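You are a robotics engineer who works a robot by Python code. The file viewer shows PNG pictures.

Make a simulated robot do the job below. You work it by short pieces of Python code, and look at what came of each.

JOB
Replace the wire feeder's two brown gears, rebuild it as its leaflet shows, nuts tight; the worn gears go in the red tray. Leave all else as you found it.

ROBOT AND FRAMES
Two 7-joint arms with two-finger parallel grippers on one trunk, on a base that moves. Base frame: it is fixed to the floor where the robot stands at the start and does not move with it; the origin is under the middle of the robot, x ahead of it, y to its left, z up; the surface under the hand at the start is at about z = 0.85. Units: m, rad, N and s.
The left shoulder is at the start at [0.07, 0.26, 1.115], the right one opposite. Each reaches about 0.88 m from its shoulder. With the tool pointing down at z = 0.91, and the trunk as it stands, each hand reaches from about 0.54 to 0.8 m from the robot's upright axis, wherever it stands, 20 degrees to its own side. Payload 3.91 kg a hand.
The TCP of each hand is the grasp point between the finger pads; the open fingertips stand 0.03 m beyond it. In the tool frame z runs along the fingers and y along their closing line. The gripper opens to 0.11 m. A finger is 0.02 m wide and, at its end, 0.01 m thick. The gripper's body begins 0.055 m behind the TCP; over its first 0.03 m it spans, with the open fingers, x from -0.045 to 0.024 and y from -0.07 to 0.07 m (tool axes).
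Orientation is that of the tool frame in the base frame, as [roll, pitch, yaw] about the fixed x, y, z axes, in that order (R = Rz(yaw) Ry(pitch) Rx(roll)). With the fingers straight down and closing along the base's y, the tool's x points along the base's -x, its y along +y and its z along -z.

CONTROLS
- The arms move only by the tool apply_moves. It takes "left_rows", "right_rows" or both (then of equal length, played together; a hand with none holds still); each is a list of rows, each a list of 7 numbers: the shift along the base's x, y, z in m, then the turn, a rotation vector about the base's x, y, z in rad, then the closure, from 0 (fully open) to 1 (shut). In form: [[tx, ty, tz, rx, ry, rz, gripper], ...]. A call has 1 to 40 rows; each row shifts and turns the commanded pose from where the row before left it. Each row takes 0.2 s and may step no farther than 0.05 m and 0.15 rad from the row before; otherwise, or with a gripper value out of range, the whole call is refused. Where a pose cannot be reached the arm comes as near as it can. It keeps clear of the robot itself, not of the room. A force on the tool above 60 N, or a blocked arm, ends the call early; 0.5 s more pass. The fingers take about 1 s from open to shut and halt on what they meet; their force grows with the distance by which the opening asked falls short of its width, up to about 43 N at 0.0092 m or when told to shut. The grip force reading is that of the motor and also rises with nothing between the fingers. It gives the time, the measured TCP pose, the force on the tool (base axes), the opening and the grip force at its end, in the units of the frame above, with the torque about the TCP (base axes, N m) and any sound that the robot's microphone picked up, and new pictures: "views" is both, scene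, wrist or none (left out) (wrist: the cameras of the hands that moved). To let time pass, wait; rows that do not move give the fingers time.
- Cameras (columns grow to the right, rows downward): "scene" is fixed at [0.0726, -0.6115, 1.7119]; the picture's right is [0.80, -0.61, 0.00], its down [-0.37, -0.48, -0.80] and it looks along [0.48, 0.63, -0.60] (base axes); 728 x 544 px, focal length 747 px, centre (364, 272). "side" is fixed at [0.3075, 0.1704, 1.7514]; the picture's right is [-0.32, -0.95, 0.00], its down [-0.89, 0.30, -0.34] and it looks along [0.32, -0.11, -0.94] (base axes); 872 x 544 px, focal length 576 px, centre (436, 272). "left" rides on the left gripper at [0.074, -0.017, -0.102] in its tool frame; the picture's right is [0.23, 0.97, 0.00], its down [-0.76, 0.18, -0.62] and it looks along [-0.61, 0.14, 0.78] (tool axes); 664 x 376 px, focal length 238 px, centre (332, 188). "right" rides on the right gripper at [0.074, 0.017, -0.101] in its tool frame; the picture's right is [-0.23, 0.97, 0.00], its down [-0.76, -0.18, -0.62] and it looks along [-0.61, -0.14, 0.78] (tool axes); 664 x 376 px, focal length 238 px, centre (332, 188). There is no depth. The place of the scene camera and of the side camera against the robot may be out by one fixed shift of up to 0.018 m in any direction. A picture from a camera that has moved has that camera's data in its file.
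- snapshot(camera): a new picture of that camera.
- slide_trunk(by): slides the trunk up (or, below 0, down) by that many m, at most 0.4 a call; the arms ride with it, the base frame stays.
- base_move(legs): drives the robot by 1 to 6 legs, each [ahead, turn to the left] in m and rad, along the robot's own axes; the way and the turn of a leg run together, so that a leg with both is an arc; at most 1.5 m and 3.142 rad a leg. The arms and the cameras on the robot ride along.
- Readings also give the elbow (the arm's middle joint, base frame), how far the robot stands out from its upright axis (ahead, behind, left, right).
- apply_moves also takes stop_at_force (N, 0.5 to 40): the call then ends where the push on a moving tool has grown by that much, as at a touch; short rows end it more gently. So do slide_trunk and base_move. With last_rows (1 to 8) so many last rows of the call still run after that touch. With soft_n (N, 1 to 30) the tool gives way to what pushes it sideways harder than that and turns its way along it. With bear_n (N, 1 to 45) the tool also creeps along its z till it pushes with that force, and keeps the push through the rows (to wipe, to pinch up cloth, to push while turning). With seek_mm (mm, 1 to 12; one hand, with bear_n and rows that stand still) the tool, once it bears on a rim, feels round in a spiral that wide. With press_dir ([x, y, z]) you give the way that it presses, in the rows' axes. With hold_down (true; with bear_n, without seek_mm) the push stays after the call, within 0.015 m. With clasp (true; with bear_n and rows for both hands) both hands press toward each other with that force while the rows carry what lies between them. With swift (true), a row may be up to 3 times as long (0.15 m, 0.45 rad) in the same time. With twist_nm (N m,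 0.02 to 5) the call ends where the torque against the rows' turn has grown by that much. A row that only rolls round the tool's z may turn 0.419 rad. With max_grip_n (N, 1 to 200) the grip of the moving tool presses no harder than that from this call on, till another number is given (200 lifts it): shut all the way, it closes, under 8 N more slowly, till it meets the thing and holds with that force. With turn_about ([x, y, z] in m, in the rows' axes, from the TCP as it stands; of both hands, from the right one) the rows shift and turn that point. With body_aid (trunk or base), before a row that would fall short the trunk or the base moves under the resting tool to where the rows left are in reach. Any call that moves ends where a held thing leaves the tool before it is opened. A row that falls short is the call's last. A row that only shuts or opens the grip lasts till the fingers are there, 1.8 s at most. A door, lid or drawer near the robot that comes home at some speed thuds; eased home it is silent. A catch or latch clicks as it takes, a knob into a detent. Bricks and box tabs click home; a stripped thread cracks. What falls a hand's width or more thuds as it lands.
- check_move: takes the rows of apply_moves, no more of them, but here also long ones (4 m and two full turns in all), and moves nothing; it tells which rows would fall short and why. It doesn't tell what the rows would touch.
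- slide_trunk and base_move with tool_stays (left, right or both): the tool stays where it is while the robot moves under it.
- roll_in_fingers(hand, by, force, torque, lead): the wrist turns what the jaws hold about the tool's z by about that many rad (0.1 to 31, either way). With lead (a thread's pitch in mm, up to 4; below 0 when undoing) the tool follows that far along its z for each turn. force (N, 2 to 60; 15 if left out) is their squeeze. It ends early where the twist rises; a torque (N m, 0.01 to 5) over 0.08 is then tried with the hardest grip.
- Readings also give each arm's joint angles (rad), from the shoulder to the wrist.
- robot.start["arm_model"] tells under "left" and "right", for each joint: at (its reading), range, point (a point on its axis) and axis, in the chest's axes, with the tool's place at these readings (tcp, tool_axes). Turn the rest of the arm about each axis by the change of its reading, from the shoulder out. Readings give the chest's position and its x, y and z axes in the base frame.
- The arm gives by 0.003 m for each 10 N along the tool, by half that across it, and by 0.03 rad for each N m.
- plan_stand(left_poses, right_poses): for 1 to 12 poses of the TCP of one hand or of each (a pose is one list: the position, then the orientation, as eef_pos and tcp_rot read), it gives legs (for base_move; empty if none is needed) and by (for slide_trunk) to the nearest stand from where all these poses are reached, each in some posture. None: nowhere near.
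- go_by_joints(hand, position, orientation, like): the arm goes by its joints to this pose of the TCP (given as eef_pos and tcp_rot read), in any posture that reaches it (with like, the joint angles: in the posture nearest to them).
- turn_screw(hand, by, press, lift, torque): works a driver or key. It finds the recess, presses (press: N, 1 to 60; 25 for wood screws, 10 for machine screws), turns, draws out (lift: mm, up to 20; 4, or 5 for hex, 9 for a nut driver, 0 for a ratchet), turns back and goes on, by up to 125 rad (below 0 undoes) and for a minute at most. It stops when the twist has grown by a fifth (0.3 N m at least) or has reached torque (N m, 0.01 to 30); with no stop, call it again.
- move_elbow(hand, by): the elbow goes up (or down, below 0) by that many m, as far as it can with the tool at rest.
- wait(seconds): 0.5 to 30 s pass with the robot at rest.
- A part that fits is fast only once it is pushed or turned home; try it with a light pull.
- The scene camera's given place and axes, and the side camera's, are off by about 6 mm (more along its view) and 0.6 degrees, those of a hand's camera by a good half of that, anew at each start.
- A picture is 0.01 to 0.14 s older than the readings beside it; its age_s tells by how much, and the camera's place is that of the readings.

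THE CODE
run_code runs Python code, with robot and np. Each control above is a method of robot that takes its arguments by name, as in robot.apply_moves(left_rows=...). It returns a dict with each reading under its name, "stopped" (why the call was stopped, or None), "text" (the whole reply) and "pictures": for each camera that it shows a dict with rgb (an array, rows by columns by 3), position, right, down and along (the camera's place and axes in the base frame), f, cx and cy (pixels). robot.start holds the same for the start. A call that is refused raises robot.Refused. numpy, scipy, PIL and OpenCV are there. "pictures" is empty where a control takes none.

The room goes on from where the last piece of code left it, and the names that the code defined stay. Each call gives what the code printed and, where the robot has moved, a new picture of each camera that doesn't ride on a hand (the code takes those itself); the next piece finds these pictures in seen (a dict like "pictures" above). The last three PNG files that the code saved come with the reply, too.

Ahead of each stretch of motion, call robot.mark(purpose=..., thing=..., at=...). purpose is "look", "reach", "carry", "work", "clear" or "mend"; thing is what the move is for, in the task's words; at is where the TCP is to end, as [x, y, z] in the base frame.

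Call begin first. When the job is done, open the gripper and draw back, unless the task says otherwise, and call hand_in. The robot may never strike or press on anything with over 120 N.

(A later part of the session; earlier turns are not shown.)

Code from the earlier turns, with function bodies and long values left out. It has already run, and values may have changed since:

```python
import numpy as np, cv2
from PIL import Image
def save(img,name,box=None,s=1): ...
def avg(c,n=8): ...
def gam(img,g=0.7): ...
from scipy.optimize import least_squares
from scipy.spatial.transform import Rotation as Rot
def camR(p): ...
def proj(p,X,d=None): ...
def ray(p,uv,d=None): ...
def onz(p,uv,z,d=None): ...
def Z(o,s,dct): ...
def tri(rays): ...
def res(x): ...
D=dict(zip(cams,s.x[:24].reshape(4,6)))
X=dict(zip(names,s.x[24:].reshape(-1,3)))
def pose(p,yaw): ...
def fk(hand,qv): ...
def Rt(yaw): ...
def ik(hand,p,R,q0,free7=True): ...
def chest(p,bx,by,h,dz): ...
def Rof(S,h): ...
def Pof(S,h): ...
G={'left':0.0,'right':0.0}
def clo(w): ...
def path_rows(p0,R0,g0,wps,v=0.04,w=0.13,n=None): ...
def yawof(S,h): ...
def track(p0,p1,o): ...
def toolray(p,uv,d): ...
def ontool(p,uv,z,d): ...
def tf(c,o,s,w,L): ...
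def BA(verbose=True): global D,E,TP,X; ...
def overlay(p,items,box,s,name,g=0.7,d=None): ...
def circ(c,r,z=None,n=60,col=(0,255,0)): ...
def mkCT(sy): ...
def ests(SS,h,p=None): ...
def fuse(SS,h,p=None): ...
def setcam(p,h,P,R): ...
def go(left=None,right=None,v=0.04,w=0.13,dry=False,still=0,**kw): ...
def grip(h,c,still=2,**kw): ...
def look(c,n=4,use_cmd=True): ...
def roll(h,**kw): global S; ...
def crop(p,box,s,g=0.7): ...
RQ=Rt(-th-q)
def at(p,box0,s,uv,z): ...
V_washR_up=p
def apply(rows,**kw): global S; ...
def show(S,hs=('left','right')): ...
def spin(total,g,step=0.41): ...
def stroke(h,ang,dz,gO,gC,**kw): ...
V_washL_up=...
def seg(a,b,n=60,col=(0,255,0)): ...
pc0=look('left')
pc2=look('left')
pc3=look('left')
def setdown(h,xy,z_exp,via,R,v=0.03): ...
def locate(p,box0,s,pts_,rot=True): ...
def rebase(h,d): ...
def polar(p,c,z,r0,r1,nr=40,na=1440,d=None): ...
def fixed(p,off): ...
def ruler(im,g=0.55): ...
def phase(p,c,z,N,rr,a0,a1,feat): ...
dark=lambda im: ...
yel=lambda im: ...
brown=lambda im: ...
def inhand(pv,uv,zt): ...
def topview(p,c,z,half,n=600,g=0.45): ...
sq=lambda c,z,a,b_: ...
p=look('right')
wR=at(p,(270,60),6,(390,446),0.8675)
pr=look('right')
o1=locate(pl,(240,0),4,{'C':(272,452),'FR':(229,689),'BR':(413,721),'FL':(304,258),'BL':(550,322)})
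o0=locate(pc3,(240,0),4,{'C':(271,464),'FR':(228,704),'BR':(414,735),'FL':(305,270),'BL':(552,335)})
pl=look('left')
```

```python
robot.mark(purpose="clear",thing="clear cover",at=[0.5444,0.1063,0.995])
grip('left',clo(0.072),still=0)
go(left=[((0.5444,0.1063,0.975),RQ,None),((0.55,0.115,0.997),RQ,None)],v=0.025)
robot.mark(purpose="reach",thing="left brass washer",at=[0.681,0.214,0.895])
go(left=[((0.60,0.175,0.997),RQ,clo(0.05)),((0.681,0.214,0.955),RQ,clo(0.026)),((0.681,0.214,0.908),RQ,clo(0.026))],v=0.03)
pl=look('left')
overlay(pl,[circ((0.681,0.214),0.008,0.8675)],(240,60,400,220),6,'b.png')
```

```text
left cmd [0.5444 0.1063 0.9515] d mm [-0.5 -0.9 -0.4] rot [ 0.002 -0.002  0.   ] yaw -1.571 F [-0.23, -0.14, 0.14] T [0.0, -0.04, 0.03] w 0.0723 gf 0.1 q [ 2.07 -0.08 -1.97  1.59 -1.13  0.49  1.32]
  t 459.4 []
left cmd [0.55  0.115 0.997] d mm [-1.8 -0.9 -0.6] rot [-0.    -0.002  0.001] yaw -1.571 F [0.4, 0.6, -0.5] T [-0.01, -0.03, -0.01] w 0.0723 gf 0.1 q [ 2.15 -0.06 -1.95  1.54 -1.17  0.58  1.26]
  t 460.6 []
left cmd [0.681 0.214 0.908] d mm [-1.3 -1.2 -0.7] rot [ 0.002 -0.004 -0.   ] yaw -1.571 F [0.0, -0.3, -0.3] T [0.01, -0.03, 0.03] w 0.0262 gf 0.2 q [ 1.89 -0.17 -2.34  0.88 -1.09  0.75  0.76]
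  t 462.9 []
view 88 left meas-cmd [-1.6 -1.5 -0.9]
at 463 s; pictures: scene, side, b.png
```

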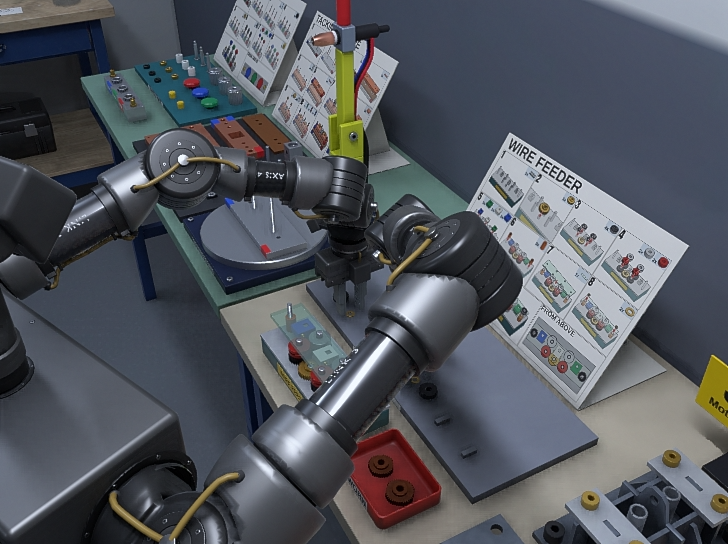

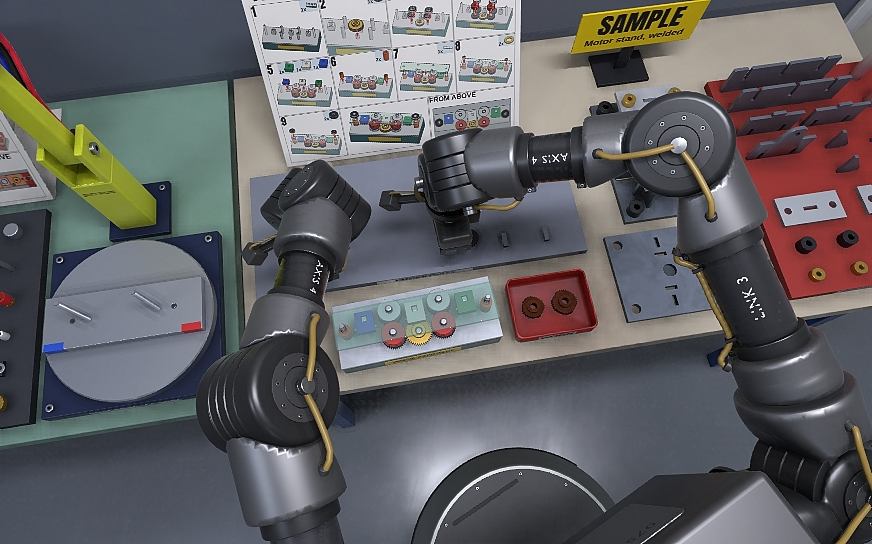

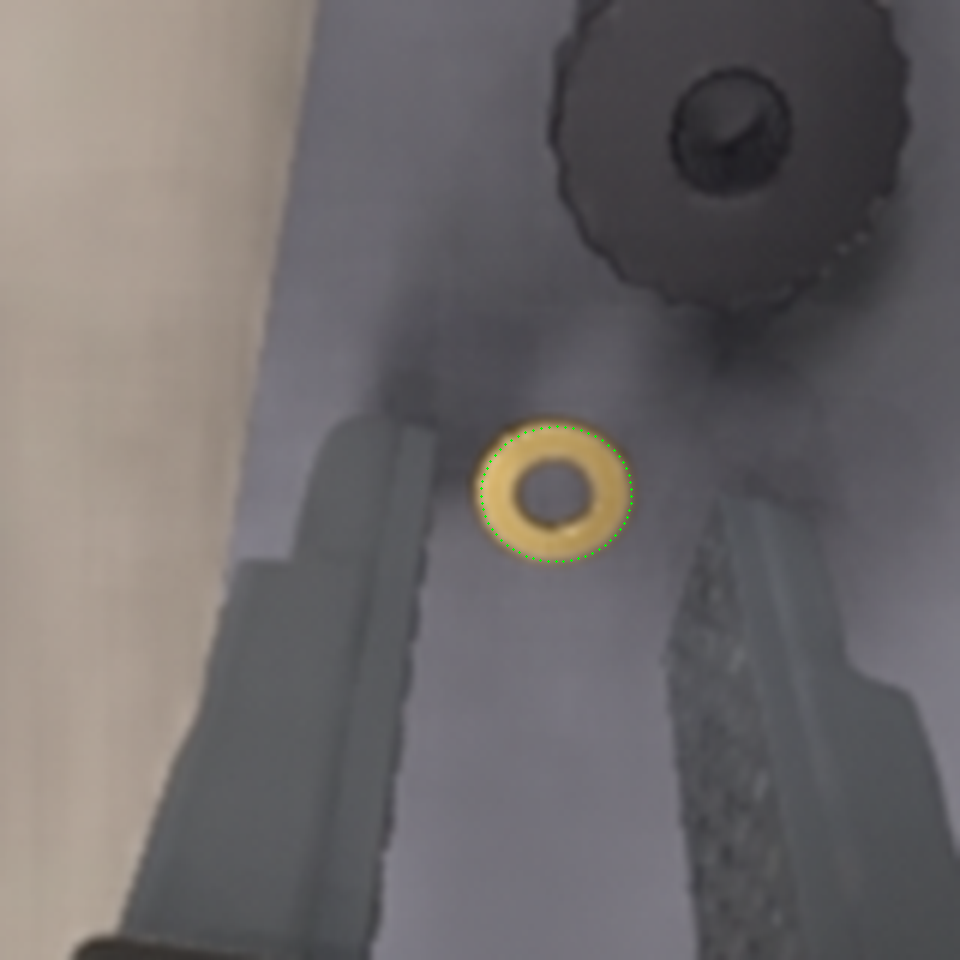

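```python
robot.mark(purpose="reach",thing="brass washers",at=[0.6623,0.0164,0.896])
go(right=[((0.6623,0.0166,0.891),RQ,None)],v=0.0025,stop_at_force=3)
robot.mark(purpose="reach",thing="brass washers",at=[0.681,0.214,0.895])
go(left=[((0.6808,0.214,0.891),RQ,None)],v=0.0025,stop_at_force=3)
pl=look('left',2);pr=look('right',2)
Image.fromarray(np.hstack([crop(pl,(240,60,400,220),5),crop(pr,(270,60,430,220),5)])).save('a.png')
```

```text
right cmd [0.6623 0.0165 0.8971] d mm [ 0.4 -0.1  0. ] rot [0.    0.003 0.003] yaw -1.571 F [0.2, 0.3, 0.2] T [0.02, 0.0, -0.03] w 0.0262 gf 0.1 q [ 1.97  0.16 -2.21  1.45 -1.05  0.46 -1.5 ]
  t 464.7 ["stopped in row 6 (right hand): the force on the tool changed by as much as was asked; the commanded pose now lies on the row's line, as far along as t"]
left cmd [0.6809 0.214  0.8966] d mm [-1.  -0.5  0.1] rot [ 0.002 -0.004 -0.   ] yaw -1.571 F [-0.3, 0.4, -0.3] T [0.01, 0.02, -0.01] w 0.0263 gf 0.3 q [ 1.85 -0.17 -2.29  0.85 -1.14  0.7   0.72]
  t 466.7 ["stopped in row 8 (left hand): the force on the tool changed by as much as was asked; the commanded pose now lies on the row's line, as far along as th"]
view 89 left meas-cmd [-1.2 -0.8 -0.4]
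view 90 right meas-cmd [ 0.9 -0.2 -0.4]
at 467 s; pictures: scene, side, a.png
```

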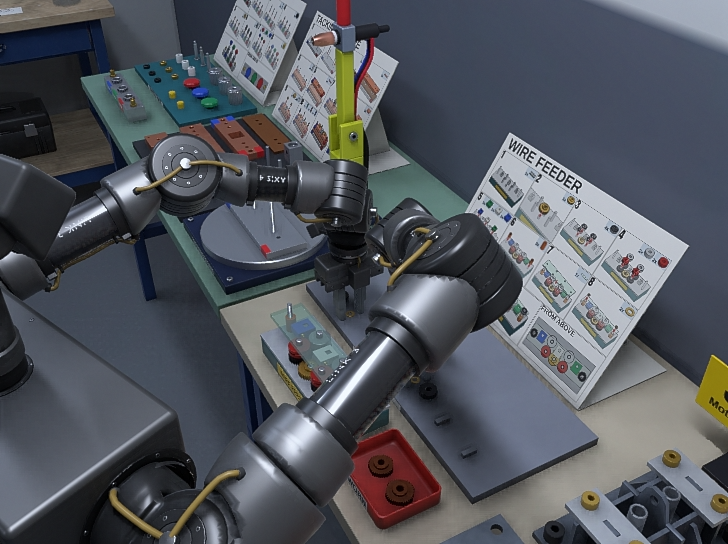

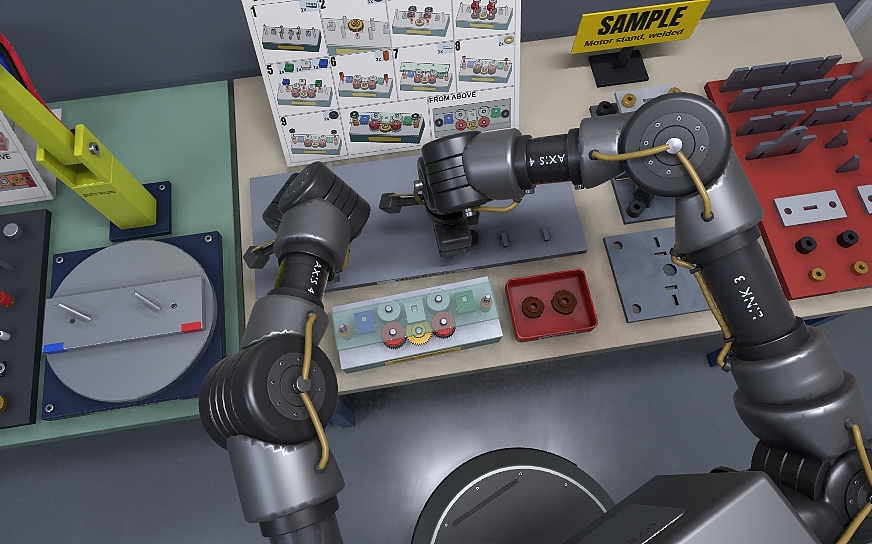

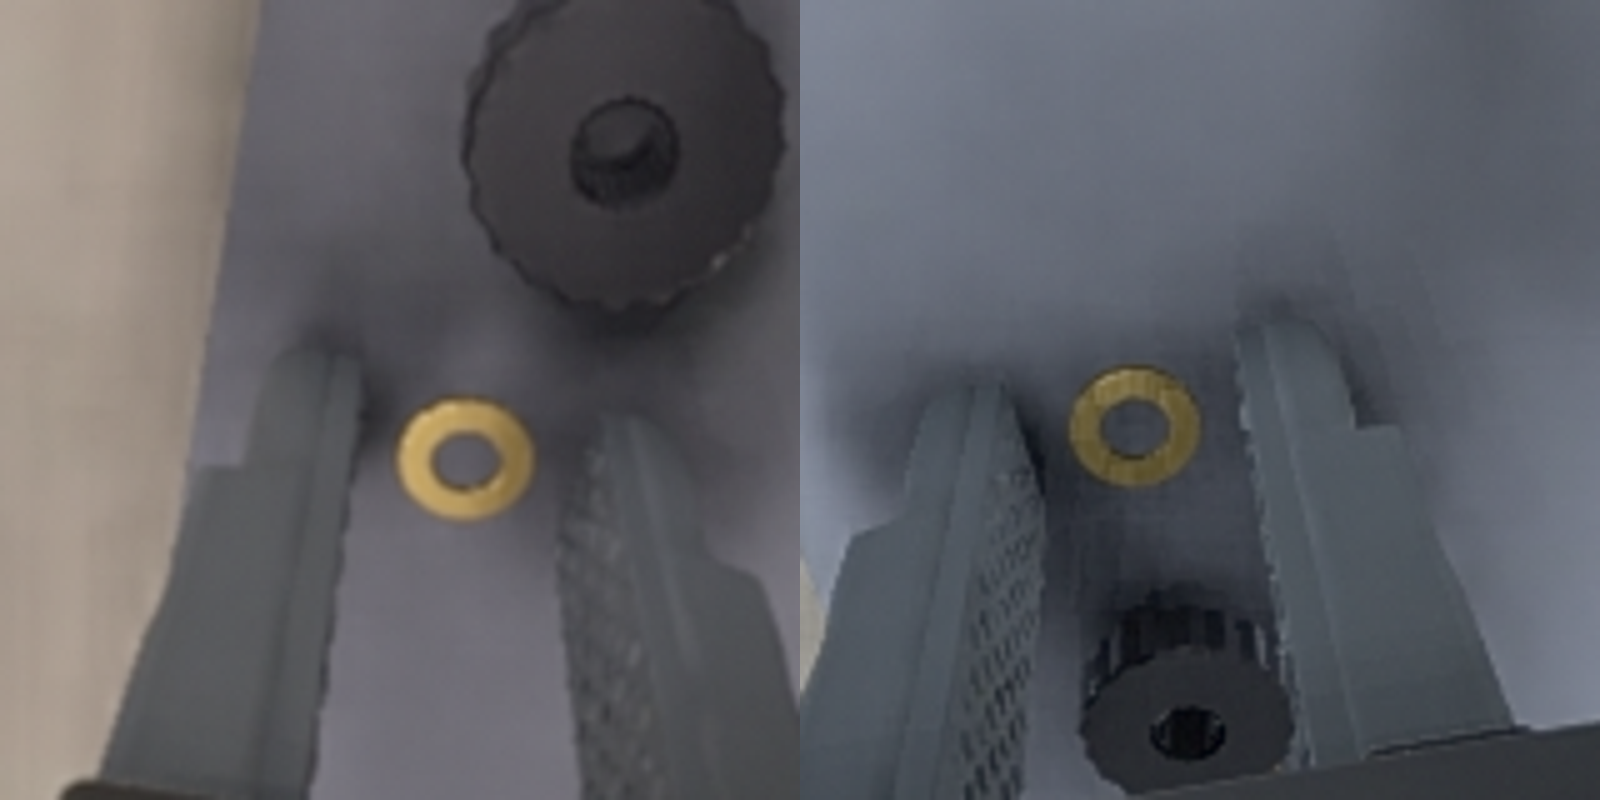

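```python
apply({'left':[[0,0,-0.0008,0,0,0,G['left']],[0,0,0,0,0,0,1.0],[0,0,0,0,0,0,1.0],[0,0,0,0,0,0,1.0]],'right':[[0,0,-0.0007,0,0,0,G['right']],[0,0,0,0,0,0,1.0],[0,0,0,0,0,0,1.0],[0,0,0,0,0,0,1.0]]},max_grip_n=15)
pl=look('left',2);pr=look('right',2)
Image.fromarray(np.hstack([crop(pl,(240,60,400,220),5),crop(pr,(270,60,430,220),5)])).save('a.png')
Image.fromarray(np.hstack([crop(V_washL_up,(240,60,400,220),5),crop(V_washR_up,(270,60,430,220),5)])).save('b.png')
print(V_washL_up['P'],V_washR_up['P'])
```

```text
left cmd [0.6809 0.214  0.8958] d mm [-1.  -0.6  1.1] rot [ 0.    -0.    -0.001] yaw -1.571 F [-0.02, 0.76, 3.15] T [-0.02, 0.01, -0.01] w 0.0144 gf 11.9 q [ 1.85 -0.17 -2.29  0.85 -1.14  0.7   0.71]
right cmd [0.6623 0.0165 0.8964] d mm [ 0.2 -0.3 -0.2] rot [-0.    -0.     0.003] yaw -1.571 F [0.35, -0.34, 1.19] T [-0.01, -0.03, -0.02] w 0.0142 gf 12.5 q [ 1.97  0.16 -2.21  1.46 -1.05  0.45 -1.5 ]
  t 468.5 []
view 91 left meas-cmd [-1.2 -1.1  0.8]
view 92 right meas-cmd [ 0.3 -0.4  0.2]
[0.5568 0.2132 0.988 ] [ 0.5311 -0.0007  0.988 ]
at 469 s; pictures: scene, side, a.png, b.png
```

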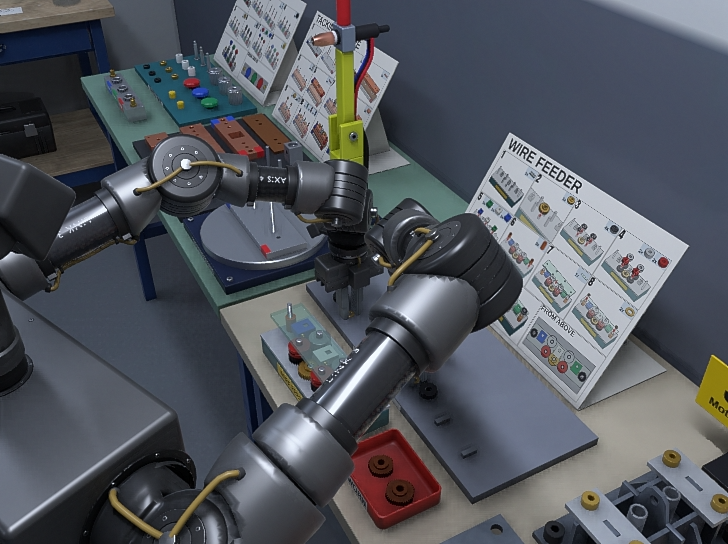

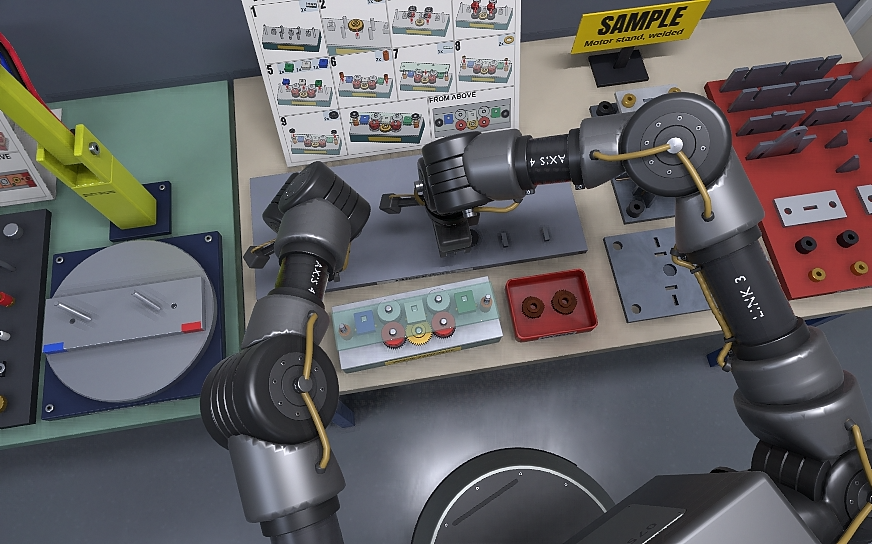

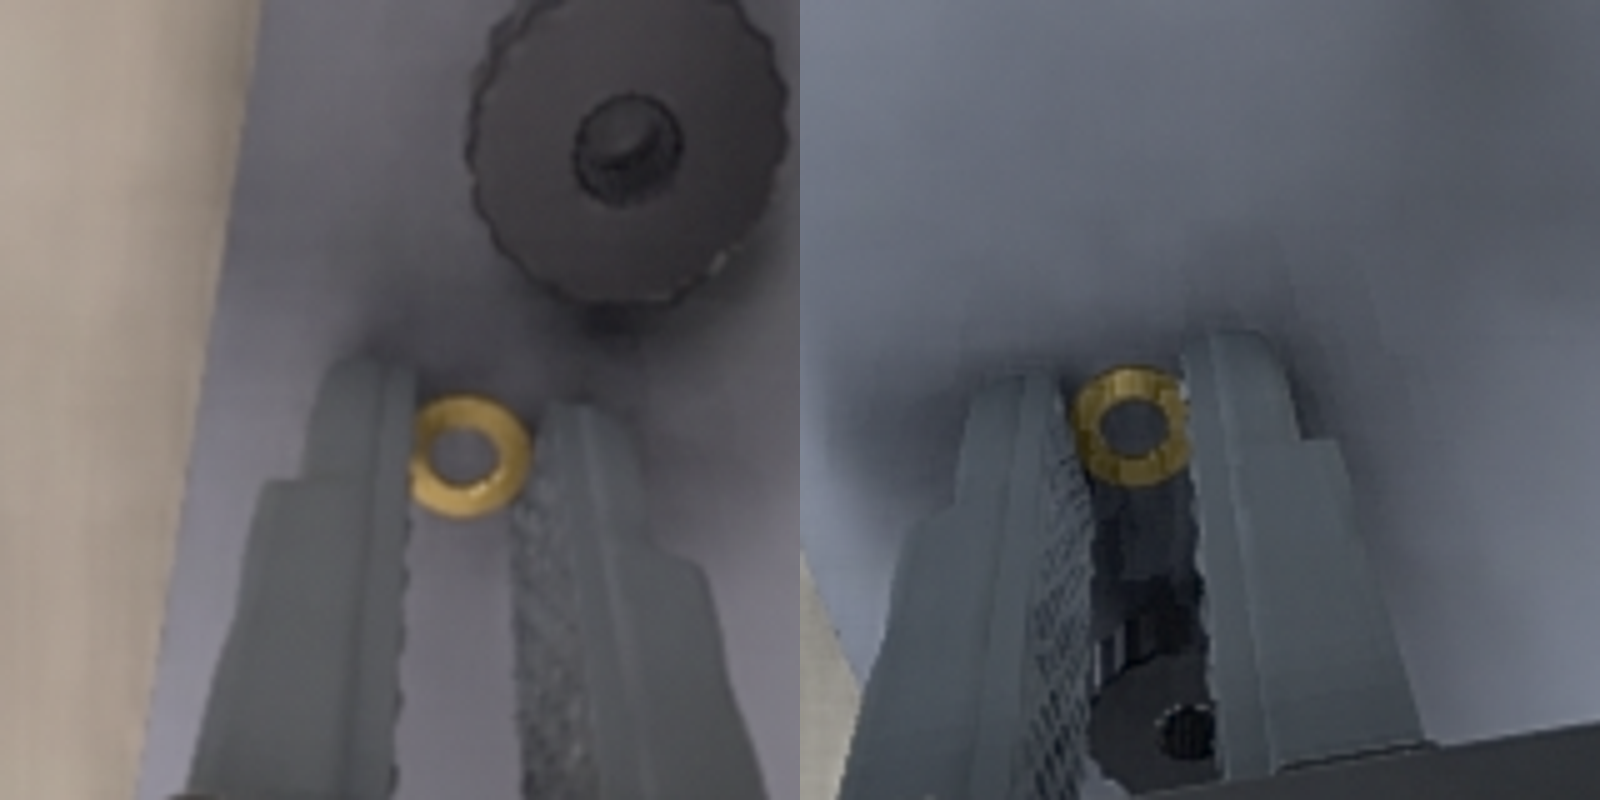

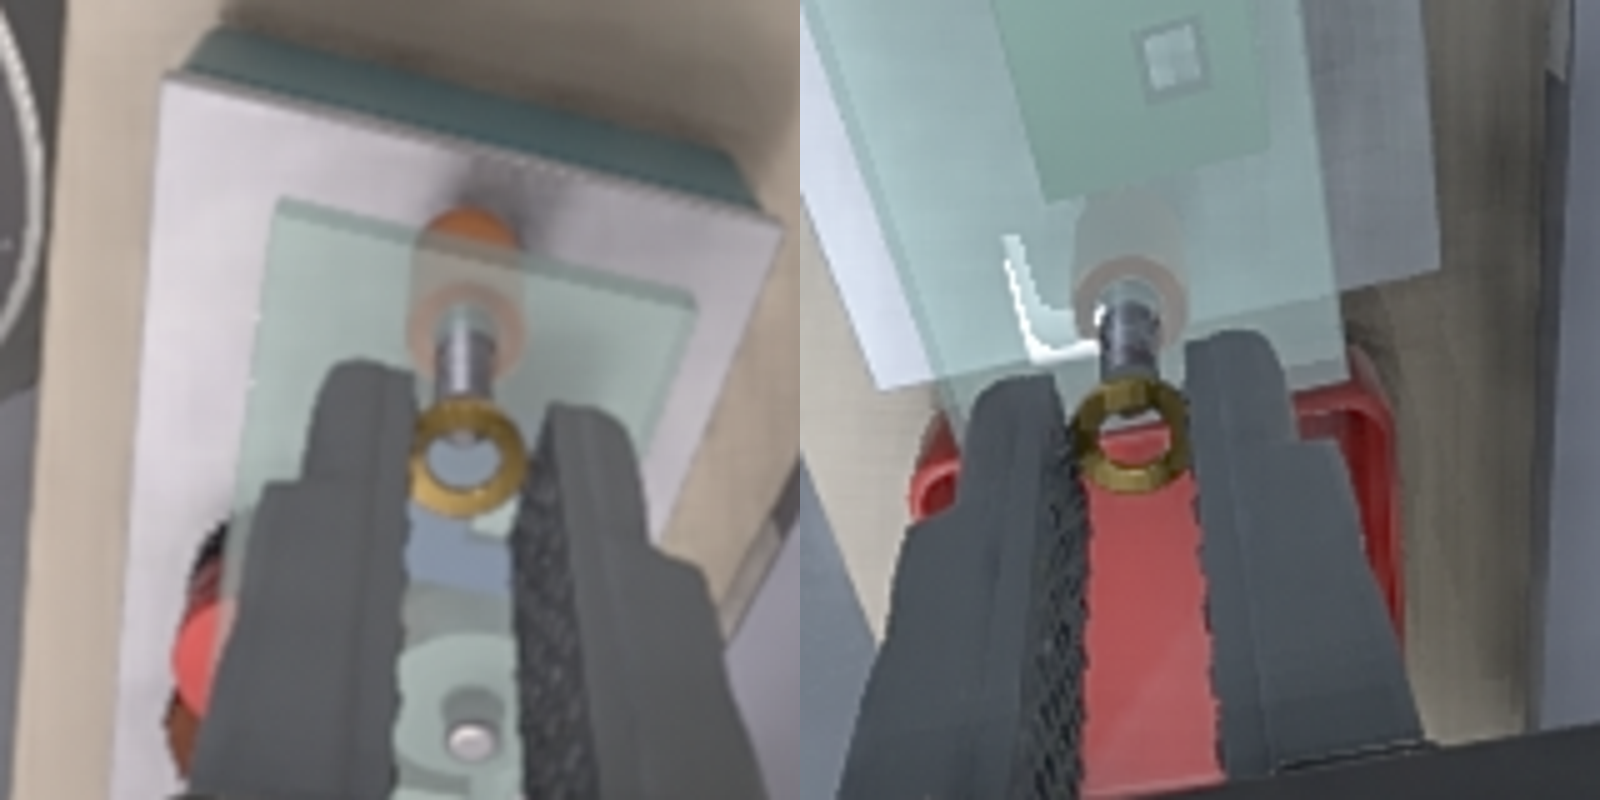

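```python
robot.mark(purpose="carry",thing="brass washers",at=[0.5311,-0.0015,0.963])
go(left=[((0.6809,0.214,0.93),RQ,None),((0.64,0.214,0.998),RQ,None),((0.565,0.2132,1.0),RQ,None),((0.5568,0.2132,0.988),RQ,None)],
   right=[((0.6623,0.0165,0.93),RQ,None),((0.62,0.011,0.998),RQ,None),((0.54,-0.0005,1.0),RQ,None),((0.5311,-0.0015,0.988),RQ,None)],v=0.025)
pl=look('left');pr=look('right')
Image.fromarray(np.vstack([np.hstack([crop(pl,(280,80,380,190),7),crop(pr,(290,80,390,190),7)]),np.hstack([crop(V_washL_up,(280,80,380,190),7),crop(V_washR_up,(290,80,390,190),7)])])).save('a.png')
```

```text
left cmd [0.5568 0.2132 0.988 ] d mm [-0.6 -2.5  1.2] rot [ 0.001 -0.004 -0.   ] yaw -1.571 F [0.1, -1.0, -0.2] T [-0.01, 0.0, -0.02] w 0.0143 gf 12.6 q [ 2.11  0.14 -1.99  1.62 -1.21  0.51  1.1 ]
right cmd [ 0.5311 -0.0015  0.988 ] d mm [ 1.5 -0.7 -1. ] rot [0.    0.001 0.002] yaw -1.571 F [-0.5, 0.0, -0.9] T [-0.03, -0.02, 0.04] w 0.0142 gf 12.4 q [ 2.19  0.29 -1.97  2.   -1.13  0.45 -1.09]
  t 471.0 []
view 93 left meas-cmd [-0.3 -3.2  0.7]
view 94 right meas-cmd [ 1.5 -0.5 -1.1]
at 471 s; pictures: scene, side, a.png
```

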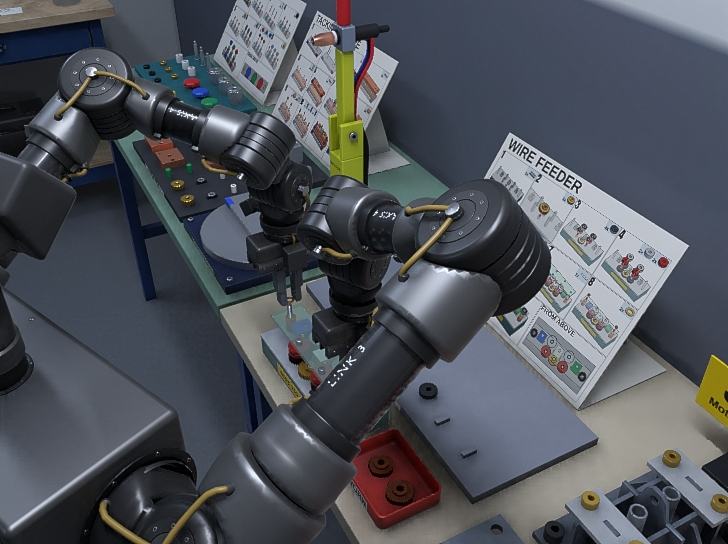

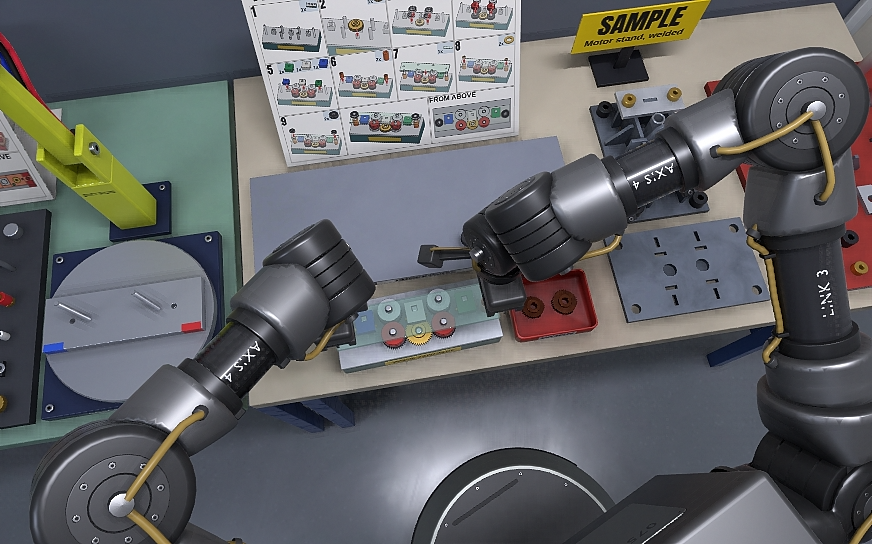

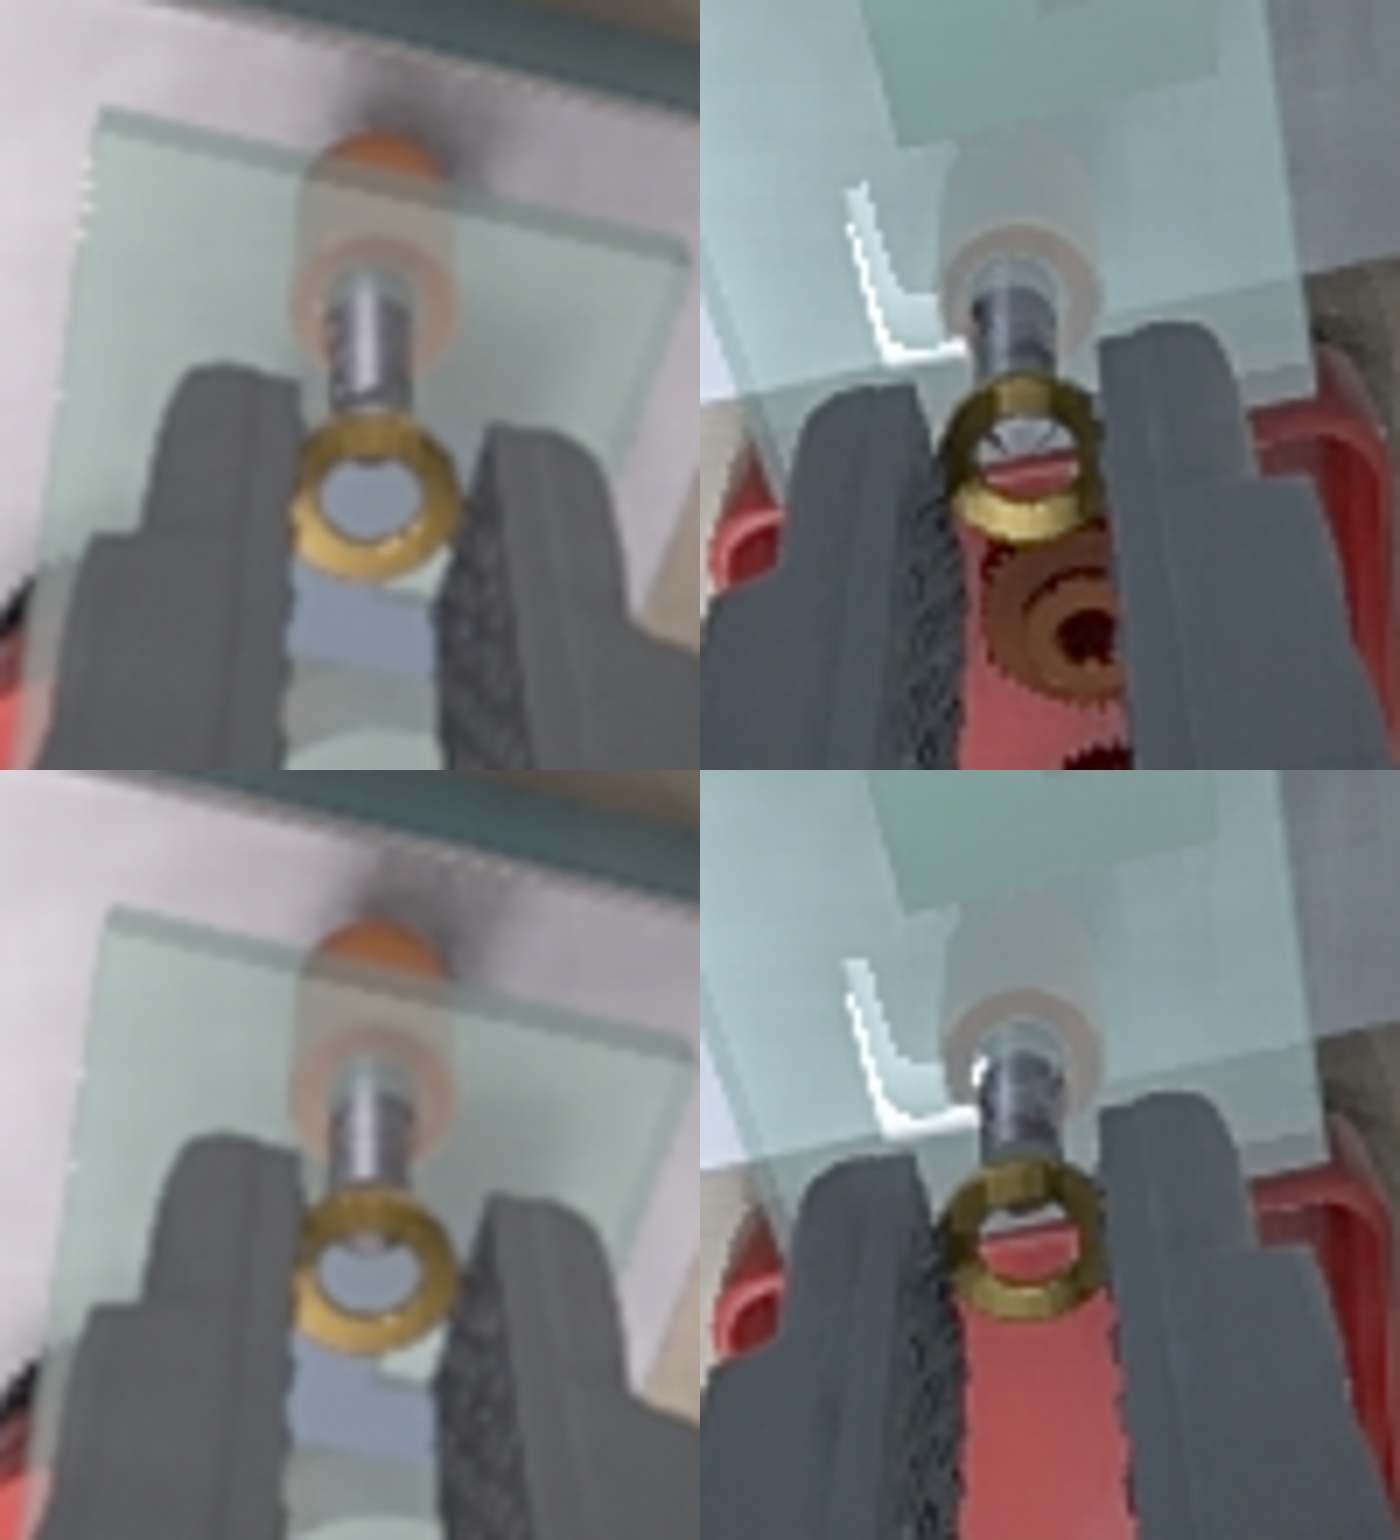

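```python
def reg(p,ref,pts,half=7,up=6,srch=6,name=None):
    h=p['cam'];g=lambda im:cv2.resize(np.sqrt(im.astype(np.float32)),None,fx=up,fy=up,interpolation=cv2.INTER_CUBIC)
    A=g(ref['rgb']);B=g(p['rgb']);pts=np.array(pts)
    ua=proj(ref,pts,D[h]);ub=proj(p,pts,D[h]);obs=[];ok=[]
    for a,b in zip(ua,ub):
        ia=np.round(a*up).astype(int);ib=np.round(b*up).astype(int);H=half*up;Sx=srch*up
        if min(ia.min(),ib.min())<H+Sx: ok.append(False);obs.append(b);continue
        T=A[ia[1]-H:ia[1]+H,ia[0]-H:ia[0]+H];W=B[ib[1]-H-Sx:ib[1]+H+Sx,ib[0]-H-Sx:ib[0]+H+Sx]
        r=cv2.matchTemplate(W,T,cv2.TM_CCOEFF_NORMED);_,m,_,loc=cv2.minMaxLoc(r)
        obs.append((ib+np.array(loc)-Sx+(a*up-ia))/up);ok.append(m>0.85)
        print(np.round(a),np.round(obs[-1]-b,2),round(m,2))
    obs=np.array(obs);ok=np.array(ok)
    def f(x):
        q_=dict(p);setcam(q_,h,p['P']+x[:3],Rot.from_rotvec(x[3:]).as_matrix()@p['Rm'])
        return np.r_[((proj(q_,pts[ok],D[h])-obs[ok])/0.25).ravel(),(x[:3]-((p['Pm']-p['P'])-(ref['Pm']-ref['P'])))/0.001,x[3:]/0.002]
    r=least_squares(f,np.zeros(6),x_scale=0.001,loss='soft_l1')
    print('offset vs ref frame mm',np.round(r.x[:3]*1000,2),'meas',np.round(((p['Pm']-p['P'])-(ref['Pm']-ref['P']))*1000,2),'rot',np.round(r.x[3:],4),'res',np.round(r.fun[:2*ok.sum()]*0.25,1))
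    return r.x
overlay(pl,[circ(X[k],0.003) for k in X],(150,20,520,300),3,'a.png')
overlay(pr,[circ(X[k],0.003) for k in X],(150,0,520,280),3,'b.png')
```

```text
at 471 s; pictures: a.png, b.png
```

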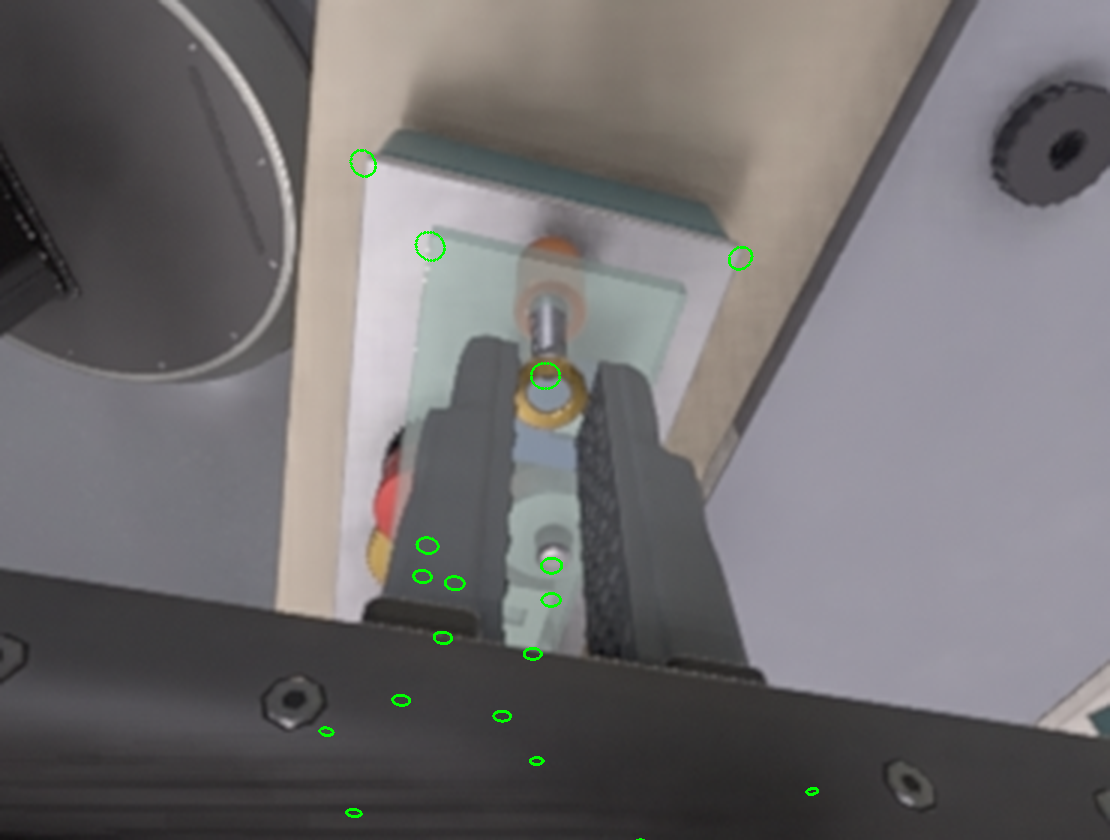

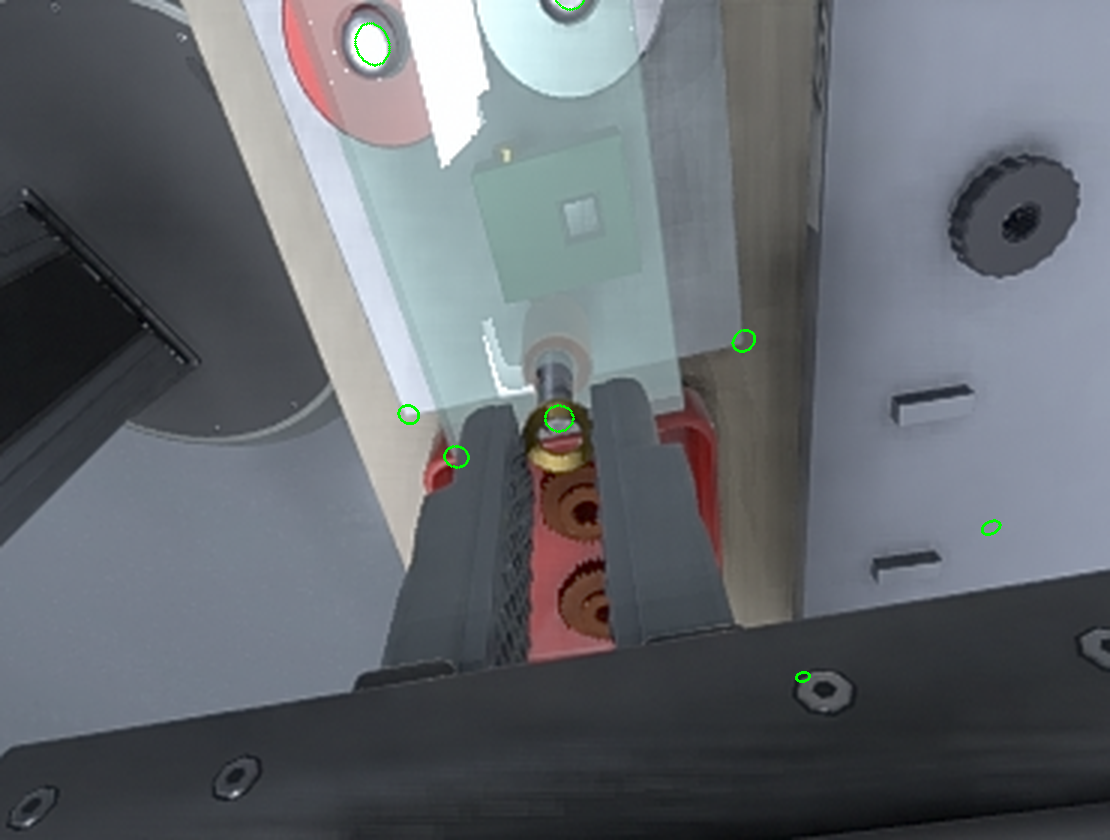

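```python
ptsL=[at(pl,(150,20),3,(368,160),0.895),at(pl,(150,20),3,(738,245),0.895),at(pl,(150,20),3,(552,552),0.933),at(pl,(150,20),3,(400,130),0.86),at(pl,(150,20),3,(548,320),0.937)]
ptsR=[X['FR'],at(pr,(150,0),3,(580,217),0.922),at(pr,(150,0),3,(408,412),0.895),at(pr,(150,0),3,(743,343),0.895),at(pr,(150,0),3,(505,300),0.923),at(pr,(150,0),3,(553,372),0.937)]
xl=reg(pl,V_washL_up,ptsL,half=6);xr=reg(pr,V_washR_up,ptsR,half=6)
def ringc(p,c0,up=8):
    x0,y0=int(c0[0])-20,int(c0[1])-20
    im=cv2.resize(p['rgb'][y0:y0+40,x0:x0+40].astype(np.float32),None,fx=up,fy=up,interpolation=cv2.INTER_CUBIC)
    return im,(x0,y0)
for h,a,b,box in (('left',(372,498),(372,1271-770),(280,80)),('right',(1027-700,458),(1027-700,1240-770),(290,80))):
    p_=pl if h=='left' else pr
    ia=inhand(p_,(box[0]+a[0]/7,box[1]+a[1]/7),0.029);ib=inhand(p_,(box[0]+b[0]/7,box[1]+b[1]/7),0.029)
    print(h,'in hand now',np.round(RQ@ia*1000,2),'ref',np.round(RQ@ib*1000,2))
```

```text
[273.  73.] [-0.   -2.83] 0.99
[396. 102.] [ 0.17 -2.83] 0.99
[334. 204.] [ 0.17 -2.33] 0.95
[283.  63.] [-0.  -2.5] 0.99
[333. 127.] [ 0.17 -3.5 ] 0.96
offset vs ref frame mm [-0.19 -1.9   1.17] meas [-0.6  -2.55  1.17] rot [0.0007 0.0012 0.0001] res [-0.  -0.1 -0.1 -0.   0.1 -0.1 -0.1  0.   0.2  0.1]
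[275.  17.] [0.1 2.7] 0.99
[344.  74.] [-0.4   1.56] 0.89
[286. 138.] [-0.06  1.26] 0.98
[398. 115.] [-0.29  1.53] 0.98
[319. 101.] [-0.36  1.08] 0.89
[335. 125.] [-0.89  1.04] 0.71
offset vs ref frame mm [ 0.65  0.93 -0.05] meas [ 0.95  0.53 -0.97] rot [ 0.0008  0.0002 -0.001 ] res [-0.1 -0.3  0.1  0.3 -0.  -0.2 -0.1 -0.1  0.1  0.5]
left in hand now [  0.1    0.55 -29.  ] ref [  0.13   0.26 -29.  ]
right in hand now [  0.22   0.51 -29.  ] ref [ -0.18  -0.61 -29.  ]
at 471 s; pictures: none, as the robot has not moved
```

```python
go(left=[((0.5570,0.2146,0.9835),RQ,None)],right=[((0.5302,-0.0026,0.9845),RQ,None)],v=0.003,stop_at_force=3)
pl=look('left');pr=look('right')
xl=reg(pl,V_washL_up,ptsL,half=6);xr=reg(pr,V_washR_up,ptsR,half=6)
print('L washer off mm',(pl['P']+xl[:3]-V_washL_up['P'])*1000+[-0.03,0.29,0]);print('R washer off mm',(pr['P']+xr[:3]-V_washR_up['P'])*1000+[0.4,1.1,0])
Image.fromarray(np.hstack([crop(pl,(305,115,365,175),12),crop(pr,(305,110,365,170),12)])).save('a.png')
```

```text
left cmd [0.557  0.2146 0.9835] d mm [-1.  -1.4 -0.7] rot [ 0.002 -0.002 -0.001] yaw -1.571 F [0.1, -0.5, -0.1] T [0.01, -0.01, -0.03] w 0.0143 gf 12.1 q [ 2.1   0.15 -1.99  1.63 -1.21  0.5   1.1 ]
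right cmd [ 0.5302 -0.0026  0.9845] d mm [ 0.8 -0.8 -0.9] rot [-0.     0.002  0.002] yaw -1.571 F [0.9, -0.6, -1.1] T [0.01, 0.03, 0.03] w 0.0142 gf 12.7 q [ 2.18  0.29 -1.98  2.01 -1.13  0.44 -1.09]
  t 471.9 []
view 95 left meas-cmd [-0.5 -1.7 -0.8]
view 96 right meas-cmd [ 0.9 -0.4 -0.7]
[273.  73.] [ 0.05 -1.46] 0.99
[396. 102.] [ 0.7  -1.44] 0.98
[334. 204.] [ 0.38 -0.78] 0.96
[283.  63.] [ 0.06 -1.33] 1.0
[333. 127.] [ 0.52 -2.14] 0.96
offset vs ref frame mm [-0.33 -1.3  -0.12] meas [-0.81 -1.1  -0.29] rot [ 0.001   0.0004 -0.0001] res [ 0.  -0.1 -0.1 -0.   0.1 -0.1 -0.  -0.   0.   0.5]
[275.  17.] [1.74 4.19] 0.99
[344.  74.] [0.62 2.53] 0.88
[286. 138.] [0.71 1.51] 0.99
[398. 115.] [0.46 2.  ] 0.99
[319. 101.] [0.78 2.37] 0.98
[335. 125.] [0.04 0.95] 0.71
offset vs ref frame mm [0.24 1.79 0.24] meas [ 0.34  0.61 -0.49] rot [ 0.0002  0.0002 -0.0005] res [-0.1 -0.3  0.1  0.3  0.1  0.  -0.2 -0.   0.1  0. ]
L washer off mm [-0.1558  0.3939 -4.6194]
R washer off mm [-0.2285  0.9909 -3.2553]
at 472 s; pictures: scene, side, a.png
```

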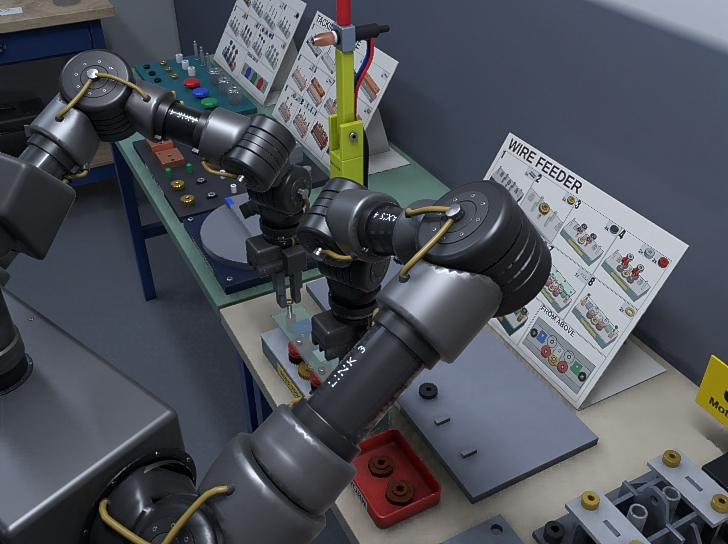

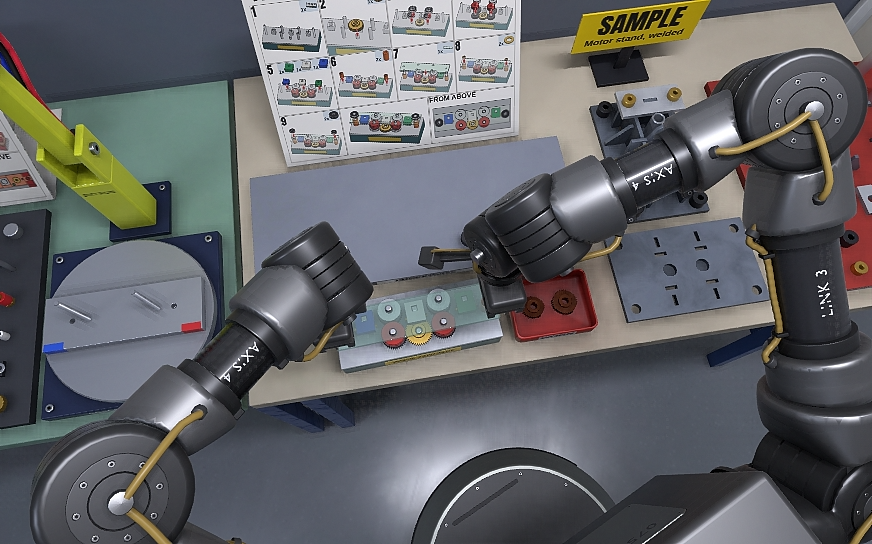

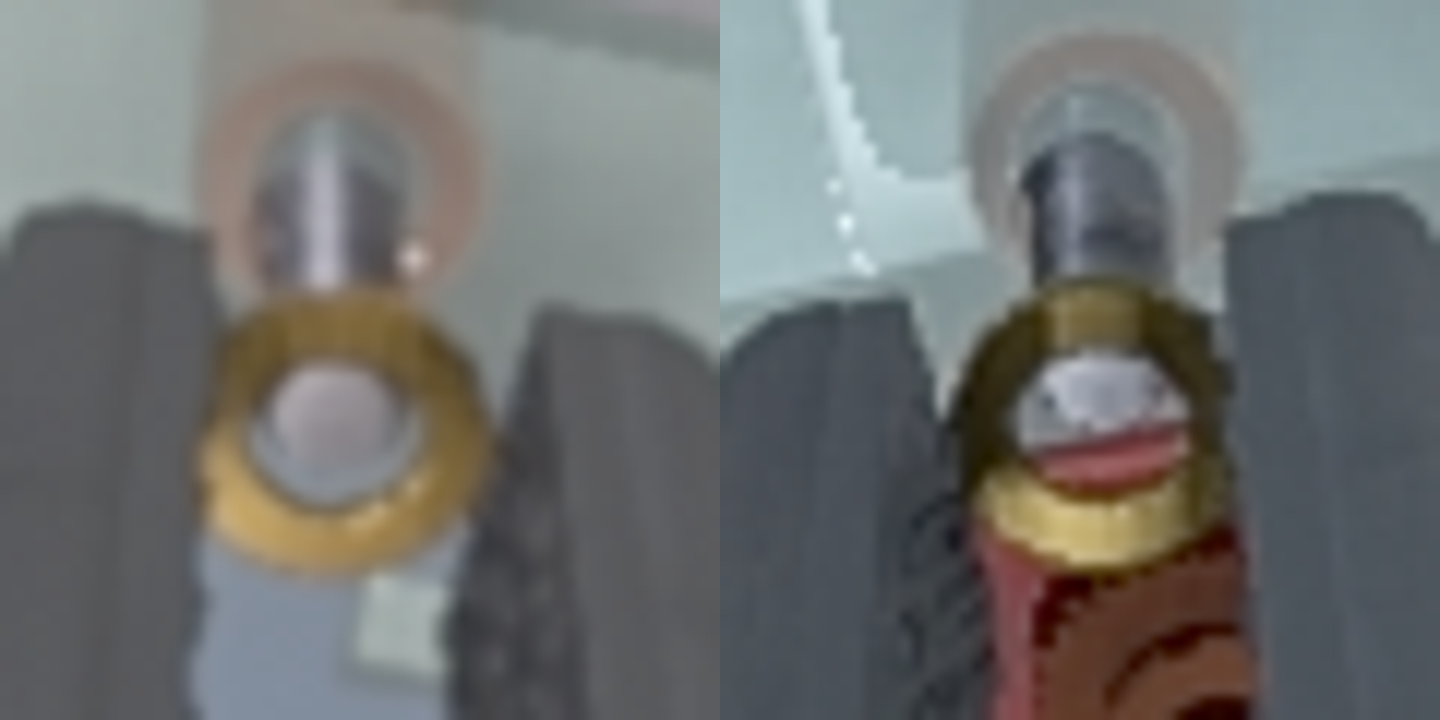

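```python
go(left=[((0.5570,0.2141,0.9815),RQ,None),((0.5570,0.2139,0.960),RQ,None)],right=[((0.5304,-0.0032,0.9825),RQ,None),((0.5304,-0.0030,0.960),RQ,None)],v=0.0028,stop_at_force=3)
pl=look('left');pr=look('right')
Image.fromarray(np.hstack([crop(pl,(295,110,375,200),9),crop(pr,(295,105,375,195),9)])).save('a.png')
```

```text
left cmd [0.557  0.2139 0.9629] d mm [-1.  -0.7 -0.1] rot [ 0.001 -0.002 -0.002] yaw -1.571 F [0.3, -0.1, -0.5] T [0.04, 0.0, 0.01] w 0.0143 gf 12.5 q [ 2.06  0.15 -2.    1.64 -1.19  0.46  1.12]
right cmd [ 0.5304 -0.003   0.9614] d mm [ 1.2 -1.  -0.1] rot [0.001 0.001 0.002] yaw -1.571 F [-0.7, -0.5, 0.1] T [0.01, 0.0, 0.01] w 0.0142 gf 12.8 q [ 2.14  0.29 -1.99  2.02 -1.12  0.39 -1.08]
  t 474.4 ["stopped in row 10 (right hand): the force on the tool changed by as much as was asked; the commanded pose now lies on the row's line, as far along as "]
view 97 left meas-cmd [-0.7 -0.9 -0.1]
view 98 right meas-cmd [ 1.3 -0.6  0.2]
at 474 s; pictures: scene, side, a.png
```

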